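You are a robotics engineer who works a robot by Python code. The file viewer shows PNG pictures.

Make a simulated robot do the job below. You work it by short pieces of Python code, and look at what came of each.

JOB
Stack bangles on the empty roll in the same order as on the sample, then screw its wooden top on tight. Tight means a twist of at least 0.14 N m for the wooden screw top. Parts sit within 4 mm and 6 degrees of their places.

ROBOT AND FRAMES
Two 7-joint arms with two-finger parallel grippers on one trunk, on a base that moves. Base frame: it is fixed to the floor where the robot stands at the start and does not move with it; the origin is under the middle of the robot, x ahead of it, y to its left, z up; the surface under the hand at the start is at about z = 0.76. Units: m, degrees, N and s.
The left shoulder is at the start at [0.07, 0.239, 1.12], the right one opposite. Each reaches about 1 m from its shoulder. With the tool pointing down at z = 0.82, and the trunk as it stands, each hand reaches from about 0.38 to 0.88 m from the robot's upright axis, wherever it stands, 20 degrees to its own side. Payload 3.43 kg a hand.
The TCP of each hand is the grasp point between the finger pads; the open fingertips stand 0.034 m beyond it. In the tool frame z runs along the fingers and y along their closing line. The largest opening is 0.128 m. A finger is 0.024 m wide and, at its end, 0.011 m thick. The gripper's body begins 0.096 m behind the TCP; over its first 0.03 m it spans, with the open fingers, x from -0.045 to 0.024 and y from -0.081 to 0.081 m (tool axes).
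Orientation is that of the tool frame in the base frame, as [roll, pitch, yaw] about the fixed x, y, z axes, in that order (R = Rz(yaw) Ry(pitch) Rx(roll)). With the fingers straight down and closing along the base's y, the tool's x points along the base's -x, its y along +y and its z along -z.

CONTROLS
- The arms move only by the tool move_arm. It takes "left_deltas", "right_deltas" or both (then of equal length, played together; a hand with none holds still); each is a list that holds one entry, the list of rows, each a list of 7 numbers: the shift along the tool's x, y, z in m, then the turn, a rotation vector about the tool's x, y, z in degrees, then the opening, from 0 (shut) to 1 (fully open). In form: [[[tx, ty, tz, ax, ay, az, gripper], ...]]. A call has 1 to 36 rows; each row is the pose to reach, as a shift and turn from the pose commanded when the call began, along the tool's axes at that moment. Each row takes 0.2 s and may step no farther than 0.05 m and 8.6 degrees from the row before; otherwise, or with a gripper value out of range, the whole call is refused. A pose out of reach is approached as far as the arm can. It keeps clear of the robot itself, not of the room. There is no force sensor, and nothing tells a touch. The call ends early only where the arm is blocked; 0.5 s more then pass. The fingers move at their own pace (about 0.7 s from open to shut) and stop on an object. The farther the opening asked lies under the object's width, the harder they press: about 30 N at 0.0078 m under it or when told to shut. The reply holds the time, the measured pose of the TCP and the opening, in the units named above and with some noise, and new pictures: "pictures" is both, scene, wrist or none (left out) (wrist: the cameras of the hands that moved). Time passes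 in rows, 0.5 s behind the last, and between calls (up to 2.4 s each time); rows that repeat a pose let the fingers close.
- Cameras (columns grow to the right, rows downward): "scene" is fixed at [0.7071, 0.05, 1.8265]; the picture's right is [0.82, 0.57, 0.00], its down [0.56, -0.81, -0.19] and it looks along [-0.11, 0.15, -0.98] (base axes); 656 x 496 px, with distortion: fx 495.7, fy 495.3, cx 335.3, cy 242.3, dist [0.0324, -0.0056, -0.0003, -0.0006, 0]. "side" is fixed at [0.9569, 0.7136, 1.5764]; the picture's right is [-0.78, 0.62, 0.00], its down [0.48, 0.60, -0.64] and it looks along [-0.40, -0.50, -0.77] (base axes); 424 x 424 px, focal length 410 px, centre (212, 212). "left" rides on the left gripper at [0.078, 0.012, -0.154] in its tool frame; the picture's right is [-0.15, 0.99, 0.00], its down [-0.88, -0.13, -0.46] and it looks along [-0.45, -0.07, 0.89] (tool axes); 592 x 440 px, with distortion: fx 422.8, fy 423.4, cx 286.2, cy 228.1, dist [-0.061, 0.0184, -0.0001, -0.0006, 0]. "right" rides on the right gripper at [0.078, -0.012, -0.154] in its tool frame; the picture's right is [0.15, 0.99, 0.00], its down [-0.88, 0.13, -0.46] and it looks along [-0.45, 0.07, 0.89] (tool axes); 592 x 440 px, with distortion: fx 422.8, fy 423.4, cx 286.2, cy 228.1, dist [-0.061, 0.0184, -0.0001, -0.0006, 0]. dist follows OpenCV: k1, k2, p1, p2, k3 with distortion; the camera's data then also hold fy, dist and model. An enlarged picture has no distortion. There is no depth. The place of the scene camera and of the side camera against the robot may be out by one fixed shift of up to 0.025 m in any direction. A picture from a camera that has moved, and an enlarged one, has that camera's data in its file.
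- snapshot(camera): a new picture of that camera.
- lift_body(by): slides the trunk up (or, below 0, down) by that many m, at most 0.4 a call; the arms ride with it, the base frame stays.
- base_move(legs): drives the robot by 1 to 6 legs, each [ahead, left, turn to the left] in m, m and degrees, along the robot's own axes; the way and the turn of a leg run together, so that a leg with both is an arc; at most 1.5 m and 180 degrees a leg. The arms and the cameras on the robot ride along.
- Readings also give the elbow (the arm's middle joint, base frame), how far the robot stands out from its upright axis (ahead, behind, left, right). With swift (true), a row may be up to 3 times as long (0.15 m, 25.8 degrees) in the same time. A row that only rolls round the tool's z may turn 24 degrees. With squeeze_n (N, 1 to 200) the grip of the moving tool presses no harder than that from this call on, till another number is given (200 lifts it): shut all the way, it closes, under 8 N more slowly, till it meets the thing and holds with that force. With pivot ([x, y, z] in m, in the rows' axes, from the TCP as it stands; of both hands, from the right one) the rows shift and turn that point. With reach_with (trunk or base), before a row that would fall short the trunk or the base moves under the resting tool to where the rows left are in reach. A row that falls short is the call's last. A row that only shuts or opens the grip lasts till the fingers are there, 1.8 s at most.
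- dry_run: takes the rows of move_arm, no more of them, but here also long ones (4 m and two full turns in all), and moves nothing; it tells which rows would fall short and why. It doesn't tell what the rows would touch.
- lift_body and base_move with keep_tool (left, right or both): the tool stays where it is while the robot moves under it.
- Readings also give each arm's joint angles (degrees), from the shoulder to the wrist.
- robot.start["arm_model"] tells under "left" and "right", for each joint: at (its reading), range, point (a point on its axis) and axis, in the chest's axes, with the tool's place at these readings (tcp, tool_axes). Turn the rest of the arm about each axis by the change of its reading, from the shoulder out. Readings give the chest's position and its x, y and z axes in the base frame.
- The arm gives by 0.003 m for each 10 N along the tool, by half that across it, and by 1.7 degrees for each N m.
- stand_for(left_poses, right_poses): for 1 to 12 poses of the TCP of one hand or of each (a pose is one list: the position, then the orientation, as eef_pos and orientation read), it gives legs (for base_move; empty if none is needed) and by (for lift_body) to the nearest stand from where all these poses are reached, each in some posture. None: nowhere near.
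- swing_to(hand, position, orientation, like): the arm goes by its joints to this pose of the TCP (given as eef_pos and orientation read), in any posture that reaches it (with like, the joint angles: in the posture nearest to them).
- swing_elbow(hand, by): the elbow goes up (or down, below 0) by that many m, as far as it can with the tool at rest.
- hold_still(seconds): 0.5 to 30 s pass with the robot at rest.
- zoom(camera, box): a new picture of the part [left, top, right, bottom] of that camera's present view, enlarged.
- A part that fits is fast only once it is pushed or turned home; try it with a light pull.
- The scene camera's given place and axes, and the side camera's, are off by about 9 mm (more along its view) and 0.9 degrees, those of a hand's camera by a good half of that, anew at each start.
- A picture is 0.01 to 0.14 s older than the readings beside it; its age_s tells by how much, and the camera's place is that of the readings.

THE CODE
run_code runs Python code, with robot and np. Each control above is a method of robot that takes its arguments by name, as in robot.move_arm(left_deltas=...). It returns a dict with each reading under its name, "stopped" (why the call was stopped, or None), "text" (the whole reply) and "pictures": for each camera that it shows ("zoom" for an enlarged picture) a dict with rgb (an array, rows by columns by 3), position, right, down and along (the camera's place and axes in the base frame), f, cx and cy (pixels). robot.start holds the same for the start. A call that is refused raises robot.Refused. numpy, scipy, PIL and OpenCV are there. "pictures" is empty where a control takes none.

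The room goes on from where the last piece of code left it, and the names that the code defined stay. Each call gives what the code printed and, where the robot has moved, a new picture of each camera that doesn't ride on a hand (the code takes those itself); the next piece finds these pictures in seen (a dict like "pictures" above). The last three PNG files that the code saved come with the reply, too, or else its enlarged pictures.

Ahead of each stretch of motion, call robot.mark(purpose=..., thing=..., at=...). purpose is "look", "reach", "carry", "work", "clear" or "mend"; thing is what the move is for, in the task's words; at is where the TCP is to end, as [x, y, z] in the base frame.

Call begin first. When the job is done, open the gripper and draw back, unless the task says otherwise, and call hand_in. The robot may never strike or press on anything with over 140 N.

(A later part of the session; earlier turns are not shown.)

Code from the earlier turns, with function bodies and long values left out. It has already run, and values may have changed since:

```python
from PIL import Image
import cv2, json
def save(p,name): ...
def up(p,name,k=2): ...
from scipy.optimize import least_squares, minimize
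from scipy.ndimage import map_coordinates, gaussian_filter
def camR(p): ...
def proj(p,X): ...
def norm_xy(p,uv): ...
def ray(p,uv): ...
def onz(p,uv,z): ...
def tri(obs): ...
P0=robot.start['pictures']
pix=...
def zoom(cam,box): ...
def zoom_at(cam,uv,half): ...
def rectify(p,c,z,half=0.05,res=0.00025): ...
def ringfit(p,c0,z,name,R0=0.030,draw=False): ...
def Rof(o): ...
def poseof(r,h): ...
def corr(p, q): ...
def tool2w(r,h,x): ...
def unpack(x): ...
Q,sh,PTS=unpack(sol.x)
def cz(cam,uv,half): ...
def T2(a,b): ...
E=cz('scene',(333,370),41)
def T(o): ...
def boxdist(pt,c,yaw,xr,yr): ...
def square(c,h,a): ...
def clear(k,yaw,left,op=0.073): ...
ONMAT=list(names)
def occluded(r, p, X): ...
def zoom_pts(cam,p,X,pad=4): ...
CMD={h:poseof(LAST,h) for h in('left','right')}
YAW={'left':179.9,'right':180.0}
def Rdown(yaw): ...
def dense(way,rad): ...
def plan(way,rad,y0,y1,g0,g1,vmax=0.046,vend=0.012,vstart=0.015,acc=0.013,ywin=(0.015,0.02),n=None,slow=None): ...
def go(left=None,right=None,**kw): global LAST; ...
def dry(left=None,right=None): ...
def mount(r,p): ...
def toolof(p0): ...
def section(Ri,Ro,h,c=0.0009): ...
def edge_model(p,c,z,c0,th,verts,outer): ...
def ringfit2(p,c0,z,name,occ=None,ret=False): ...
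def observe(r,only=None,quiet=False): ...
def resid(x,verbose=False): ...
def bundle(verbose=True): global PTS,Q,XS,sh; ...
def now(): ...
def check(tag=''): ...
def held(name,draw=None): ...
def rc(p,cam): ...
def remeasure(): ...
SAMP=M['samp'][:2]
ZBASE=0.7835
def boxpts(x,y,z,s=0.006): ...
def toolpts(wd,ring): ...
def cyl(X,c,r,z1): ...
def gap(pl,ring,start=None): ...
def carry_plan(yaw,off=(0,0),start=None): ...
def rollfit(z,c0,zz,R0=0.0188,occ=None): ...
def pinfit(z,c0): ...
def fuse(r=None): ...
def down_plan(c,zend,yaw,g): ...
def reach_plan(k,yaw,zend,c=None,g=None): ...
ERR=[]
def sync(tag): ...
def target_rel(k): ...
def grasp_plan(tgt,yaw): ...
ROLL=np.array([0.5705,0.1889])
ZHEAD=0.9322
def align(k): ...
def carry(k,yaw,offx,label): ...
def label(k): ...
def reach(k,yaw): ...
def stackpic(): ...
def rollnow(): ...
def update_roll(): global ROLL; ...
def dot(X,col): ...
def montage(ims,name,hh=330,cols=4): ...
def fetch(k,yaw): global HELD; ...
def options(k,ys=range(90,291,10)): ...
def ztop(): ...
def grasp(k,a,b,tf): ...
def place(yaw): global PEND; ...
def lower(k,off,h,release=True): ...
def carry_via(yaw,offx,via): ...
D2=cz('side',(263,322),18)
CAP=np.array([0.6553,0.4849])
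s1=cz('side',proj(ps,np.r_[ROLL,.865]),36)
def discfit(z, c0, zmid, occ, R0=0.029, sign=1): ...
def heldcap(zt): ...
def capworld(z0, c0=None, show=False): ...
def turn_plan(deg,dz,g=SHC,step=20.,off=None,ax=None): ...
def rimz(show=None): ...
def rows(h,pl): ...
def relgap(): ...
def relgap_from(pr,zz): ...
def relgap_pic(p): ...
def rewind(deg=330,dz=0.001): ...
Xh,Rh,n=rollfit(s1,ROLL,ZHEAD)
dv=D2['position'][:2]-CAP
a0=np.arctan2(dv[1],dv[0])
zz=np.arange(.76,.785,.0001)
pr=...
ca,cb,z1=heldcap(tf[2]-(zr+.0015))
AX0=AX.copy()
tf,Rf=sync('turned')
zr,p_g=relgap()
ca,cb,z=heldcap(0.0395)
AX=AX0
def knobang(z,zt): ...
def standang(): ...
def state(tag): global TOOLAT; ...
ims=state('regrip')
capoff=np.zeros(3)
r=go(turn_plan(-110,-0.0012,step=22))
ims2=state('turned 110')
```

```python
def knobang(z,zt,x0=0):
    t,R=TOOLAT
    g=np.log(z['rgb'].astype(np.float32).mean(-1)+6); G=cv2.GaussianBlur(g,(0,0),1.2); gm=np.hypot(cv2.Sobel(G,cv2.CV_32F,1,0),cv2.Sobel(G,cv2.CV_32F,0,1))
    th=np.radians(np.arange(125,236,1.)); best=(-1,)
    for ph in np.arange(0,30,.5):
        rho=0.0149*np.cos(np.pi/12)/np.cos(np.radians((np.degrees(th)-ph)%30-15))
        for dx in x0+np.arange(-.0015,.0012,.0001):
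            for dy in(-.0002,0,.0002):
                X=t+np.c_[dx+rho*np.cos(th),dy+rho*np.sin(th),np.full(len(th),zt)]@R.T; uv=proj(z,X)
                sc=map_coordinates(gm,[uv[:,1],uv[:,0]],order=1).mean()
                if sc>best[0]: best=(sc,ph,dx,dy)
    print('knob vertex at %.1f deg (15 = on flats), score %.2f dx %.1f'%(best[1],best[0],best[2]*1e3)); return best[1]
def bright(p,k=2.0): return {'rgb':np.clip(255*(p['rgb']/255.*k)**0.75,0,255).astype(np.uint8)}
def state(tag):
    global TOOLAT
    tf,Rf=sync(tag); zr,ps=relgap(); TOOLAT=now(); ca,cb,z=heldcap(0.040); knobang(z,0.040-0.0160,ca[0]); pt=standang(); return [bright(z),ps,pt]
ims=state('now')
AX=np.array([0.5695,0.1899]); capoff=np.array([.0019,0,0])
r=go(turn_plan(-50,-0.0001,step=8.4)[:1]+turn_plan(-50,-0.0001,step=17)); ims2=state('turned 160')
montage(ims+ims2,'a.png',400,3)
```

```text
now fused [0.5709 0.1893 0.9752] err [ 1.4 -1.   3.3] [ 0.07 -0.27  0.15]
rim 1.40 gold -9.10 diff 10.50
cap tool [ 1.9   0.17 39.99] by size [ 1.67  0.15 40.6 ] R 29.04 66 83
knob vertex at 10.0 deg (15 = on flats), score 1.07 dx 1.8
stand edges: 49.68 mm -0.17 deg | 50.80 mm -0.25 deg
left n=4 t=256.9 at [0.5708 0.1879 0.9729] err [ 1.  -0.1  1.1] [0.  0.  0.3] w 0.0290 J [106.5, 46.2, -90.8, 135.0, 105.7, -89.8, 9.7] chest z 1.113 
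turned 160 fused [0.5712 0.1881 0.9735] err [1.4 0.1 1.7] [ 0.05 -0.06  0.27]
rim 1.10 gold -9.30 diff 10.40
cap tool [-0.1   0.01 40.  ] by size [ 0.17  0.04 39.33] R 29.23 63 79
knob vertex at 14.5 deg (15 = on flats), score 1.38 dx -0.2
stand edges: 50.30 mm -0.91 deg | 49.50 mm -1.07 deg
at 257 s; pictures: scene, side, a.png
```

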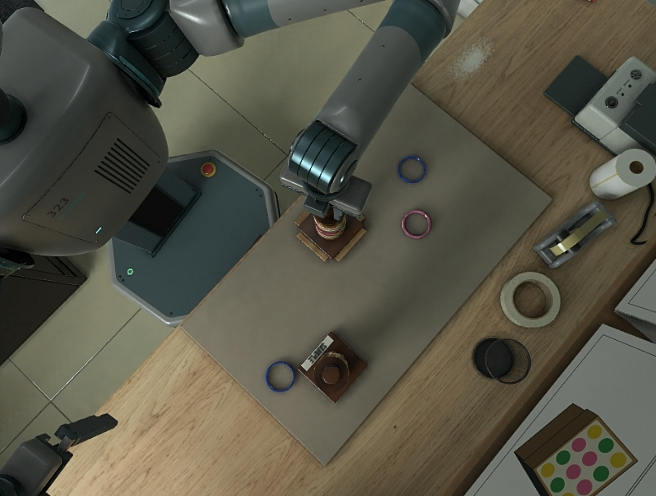

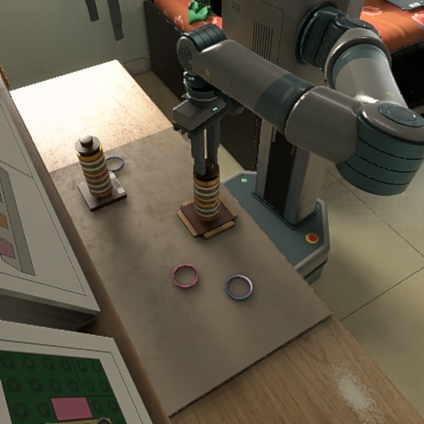

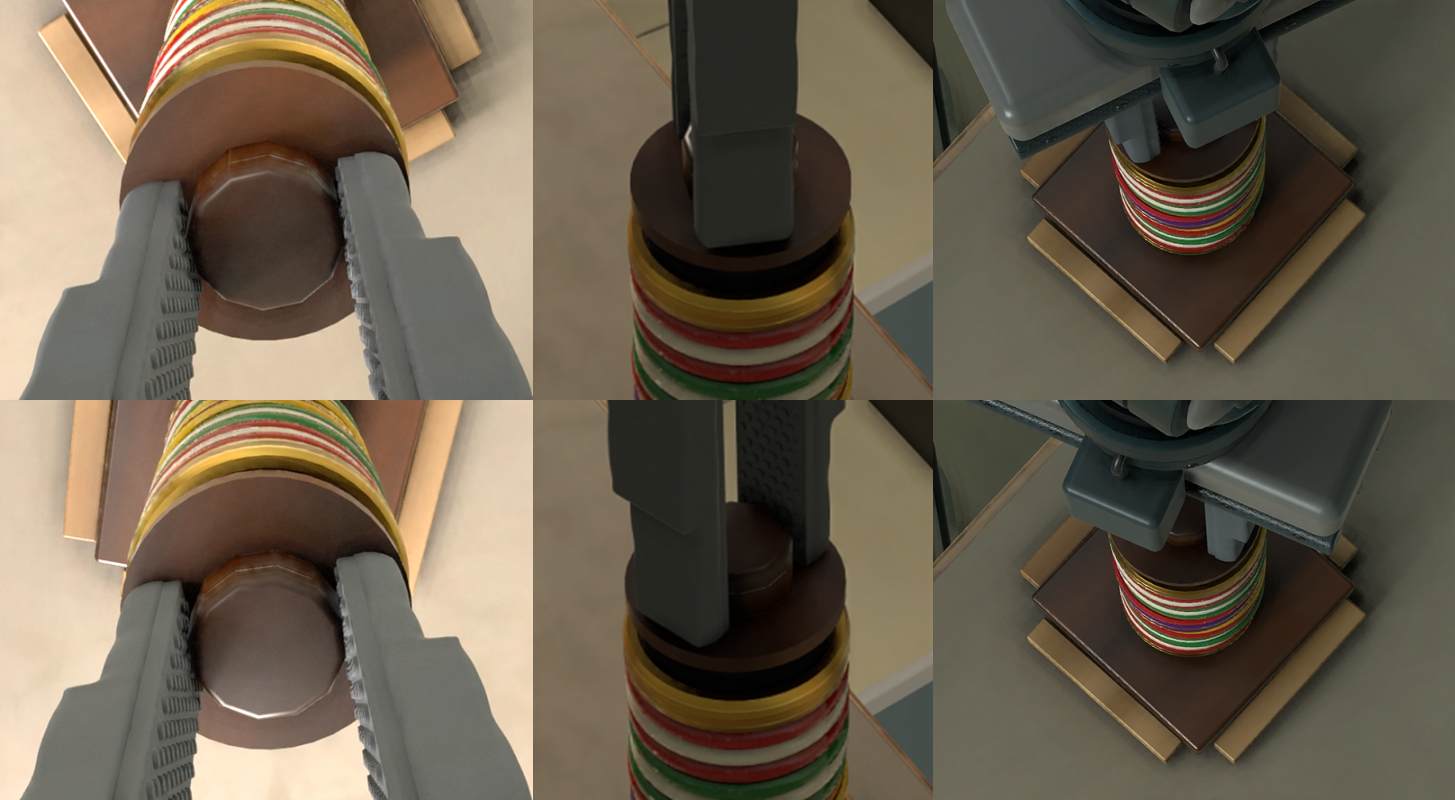

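```python
capoff=np.zeros(3); AX=CMD['left'][0][:2].copy()
r=go(turn_plan(-6,0,step=2.1)); ims3=state('tighten')
print([ (e[0],e[4].round(2)[2]) for e in ERR[-16:]])
montage(ims2+ims3,'a.png',400,3)
```

```text
left n=3 t=258.0 at [0.5707 0.188  0.9729] err [ 0.9 -0.   1.1] [-0.   0.   0.4] w 0.0293 J [105.9, 46.3, -90.1, 135.0, 105.6, -90.2, 3.6] chest z 1.113 
tighten fused [0.5704 0.1886 0.9732] err [0.5 0.6 1.4] [ 0.   -0.05  0.31]
rim 1.00 gold -9.35 diff 10.35
cap tool [-0.11  0.05 40.  ] by size [ 0.18  0.08 39.26] R 29.24 63 79
knob vertex at 8.5 deg (15 = on flats), score 1.32 dx -0.1
stand edges: 50.29 mm -0.92 deg | 49.51 mm -1.09 deg
[('cap on pin', np.float64(-0.05)), ('cap on thread', np.float64(-0.07)), ('turned', np.float64(0.58)), ('turned', np.float64(0.29)), ('regrip', np.float64(0.1)), ('turned', np.float64(-0.06)), ('regrip', np.float64(0.2)), ('turned', np.float64(0.12)), ('regrip', np.float64(0.13)), ('turned', np.float64(-0.11)), ('before', np.float64(-0.11)), ('regrip', np.float64(0.18)), ('turned 110', np.float64(0.15)), ('now', np.float64(0.15)), ('turned 160', np.float64(0.27)), ('tighten', np.float64(0.31))]
at 258 s; pictures: scene, side, a.png
```

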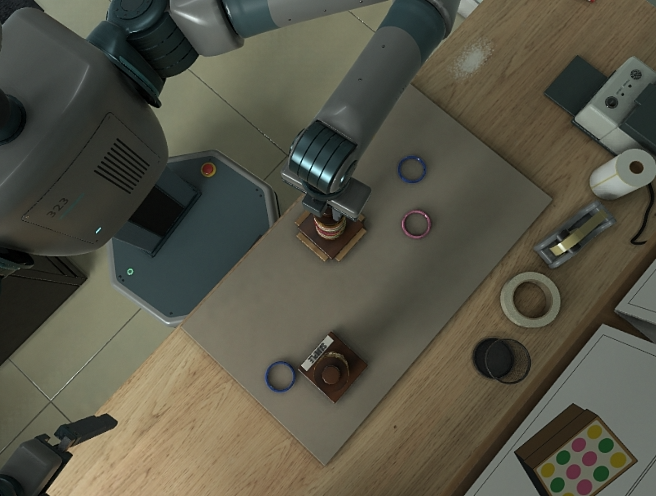

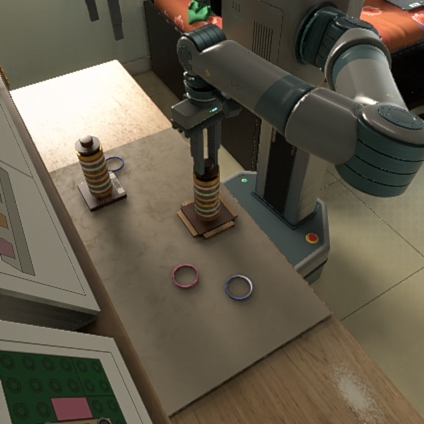

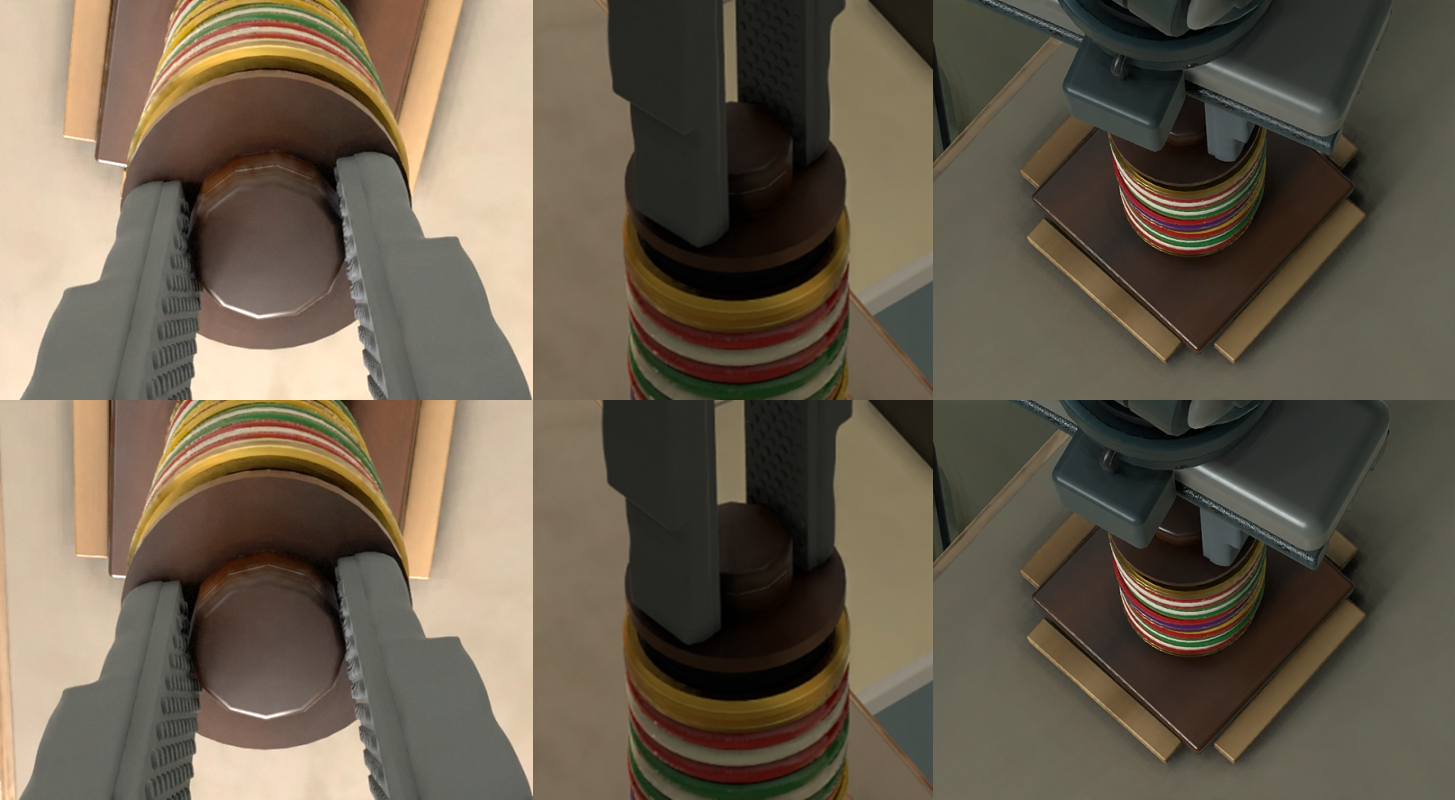

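```python
pic15=robot.snapshot(camera='left')['pictures']['left']
pl=[(CMD['left'][0],YAW['left'],0.0)]+turn_plan(-5,0,g=0.0,step=1.7)
r=go(pl,squeeze_n=25); ims4=state('tighten 25N')
pic25=robot.snapshot(camera='left')['pictures']['left']
montage(ims3+ims4,'a.png',400,3)
```

```text
left n=4 t=259.3 at [0.5707 0.1882 0.9729] err [0.9 0.2 1.1] [-0.   0.   1.1] w 0.0292 J [105.5, 46.2, -89.6, 135.1, 105.6, -90.6, -0.4] chest z 1.113 
tighten 25N fused [0.5705 0.1892 0.9734] err [0.7 1.1 1.6] [ 0.01 -0.05  1.01]
rim 1.05 gold -9.35 diff 10.40
cap tool [-0.39  0.03 40.  ] by size [-0.09  0.07 39.24] R 29.24 62 78
knob vertex at 4.0 deg (15 = on flats), score 1.33 dx -0.4
stand edges: 50.29 mm -0.92 deg | 49.50 mm -1.08 deg
at 259 s; pictures: scene, side, a.png
```

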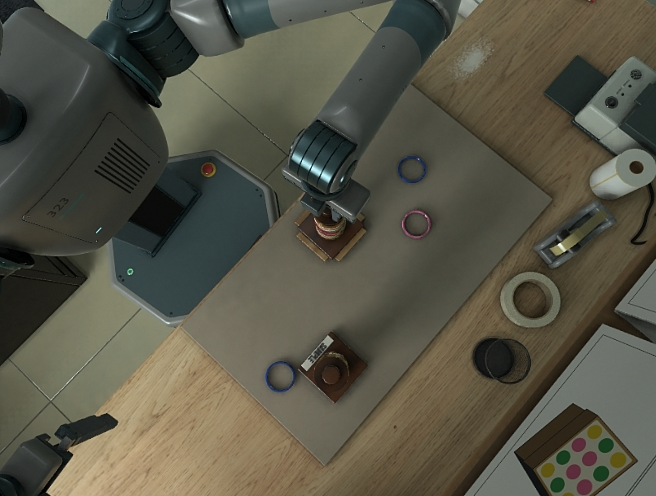

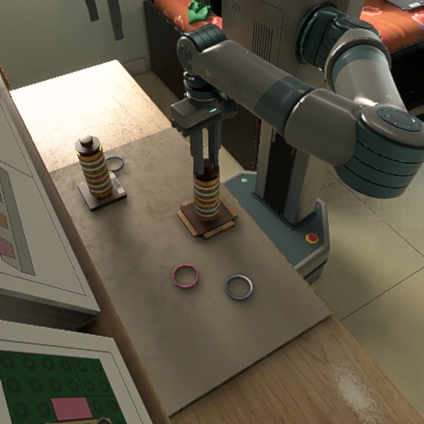

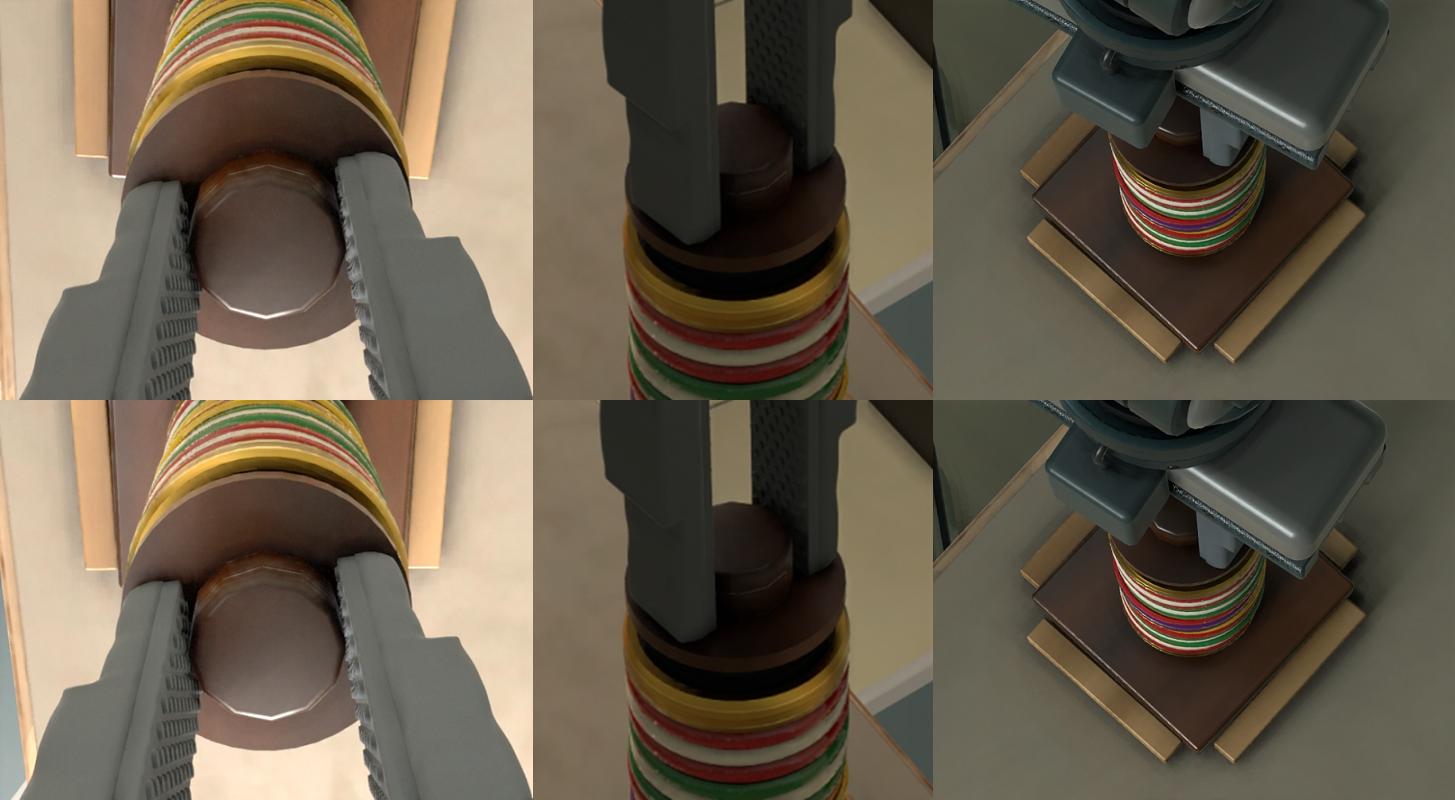

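```python
p0=CMD['left'][0]; y0=YAW['left']; end=np.array([0.53,0.42,1.06])
pl=[(p0,y0,0.055/0.128)]+plan([p0,np.r_[p0[:2],1.04],end],[(0.025,0.08)],y0,135,0.055/0.128,1.0,vstart=0.015,ywin=(0.05,0.02))
print(dry(pl)); print(np.array([np.r_[p,y,g] for p,y,g in pl]))
robot.mark(purpose='clear',thing='wooden top',at=[float(v) for v in end])
r=go(pl,squeeze_n=200)
ps=corr(P0['side'],Q['side'])
s1=cz('side',proj(ps,np.r_[ROLL,.868]),38); s2=cz('side',proj(ps,np.r_[SAMP,.868]),38)
Image.fromarray(np.hstack([cv2.resize(s['rgb'],None,fx=1.7,fy=1.7,interpolation=cv2.INTER_CUBIC) for s in(s1,s2)])).save('a.png')
up(cz('scene',(330,222),41),'b.png',1.3); relgap(); standang()
for k in ONMAT:
    z=cz('scene',pix[k],41); f=ringfit2(z,PTS[k],PTS[k][2],k); print(k,'moved mm',((f['c']-PTS[k])[:2]*1e3).round(1))
E2=cz('scene',(333,370),41); print('sample picture change',np.abs(E2['rgb'].astype(float)-E['rgb'])[60:400,150:500].mean(),cv2.phaseCorrelate(E2['rgb'][20:380,120:540].mean(-1),E['rgb'][20:380,120:540].mean(-1)))
```

```text
every row is in reach
[[  0.5698   0.188    0.9718  89.5      0.4297]
 [  0.5698   0.188    0.9927  89.5      0.5247]
 [  0.5692   0.1919   1.0251  90.0519   0.6198]
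 [  0.5627   0.2295   1.0417  97.3583   0.7148]
 [  0.5567   0.2644   1.0466 105.3869   0.8099]
 [  0.5512   0.2966   1.0494 113.4155   0.9049]
 [  0.5456   0.3292   1.0522 121.4442   1.    ]
 [  0.5399   0.3625   1.055  128.7586   1.    ]
 [  0.5353   0.389    1.0573 133.4245   1.    ]
 [  0.532    0.4082   1.059  135.       1.    ]
 [  0.53     0.42     1.06   135.       1.    ]]
left n=11 t=262.6 at [0.5294 0.4205 1.0633] err [-0.6  0.5  3.3] [0.07 0.21 0.1 ] w 0.1277 J [118.1, 79.1, -86.3, 128.2, 114.6, -110.7, 9.0] chest z 1.1147 
rim 1.00 gold -9.25 diff 10.25
stand edges: 50.34 mm -0.67 deg | 49.67 mm -0.85 deg
blue1 moved mm [-0.1  0. ]
blue2 moved mm [0.  0.1]
pink moved mm [0.  0.2]
sample picture change 4.583473389355742 ((0.027797989345856422, 0.06311183848180235), 0.9270154149866325)
at 263 s; pictures: scene, side, a.png, b.png
```

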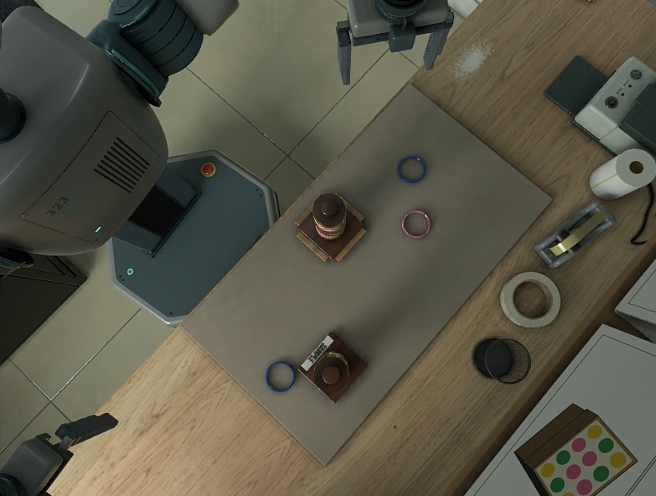

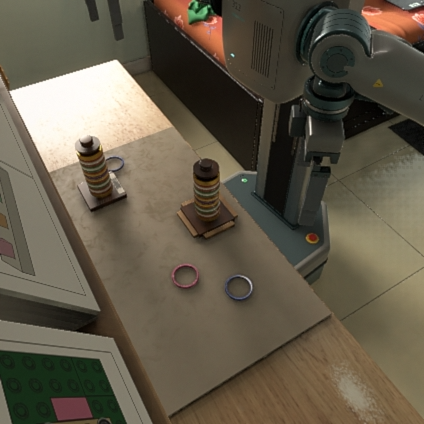

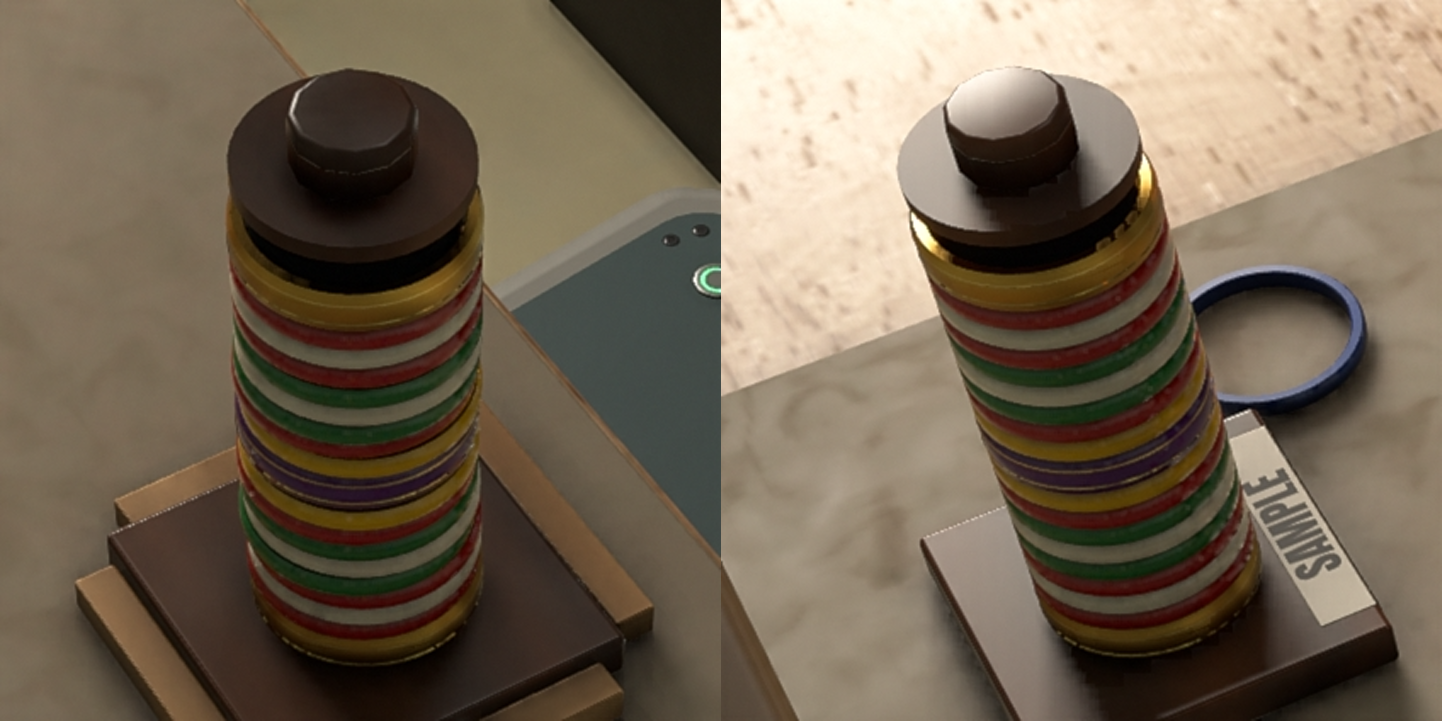

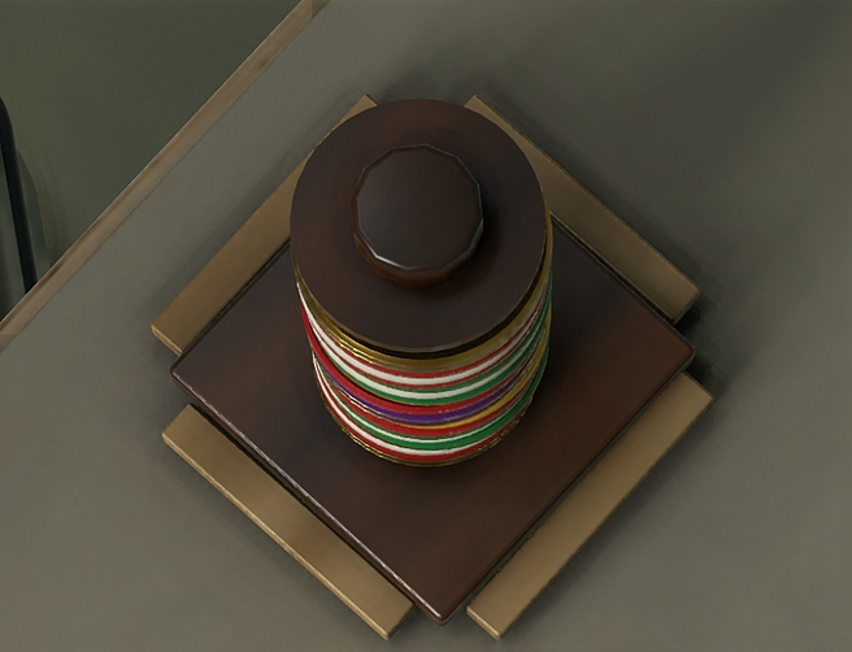

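Request:
hand_in()

```text
Handed in.
```

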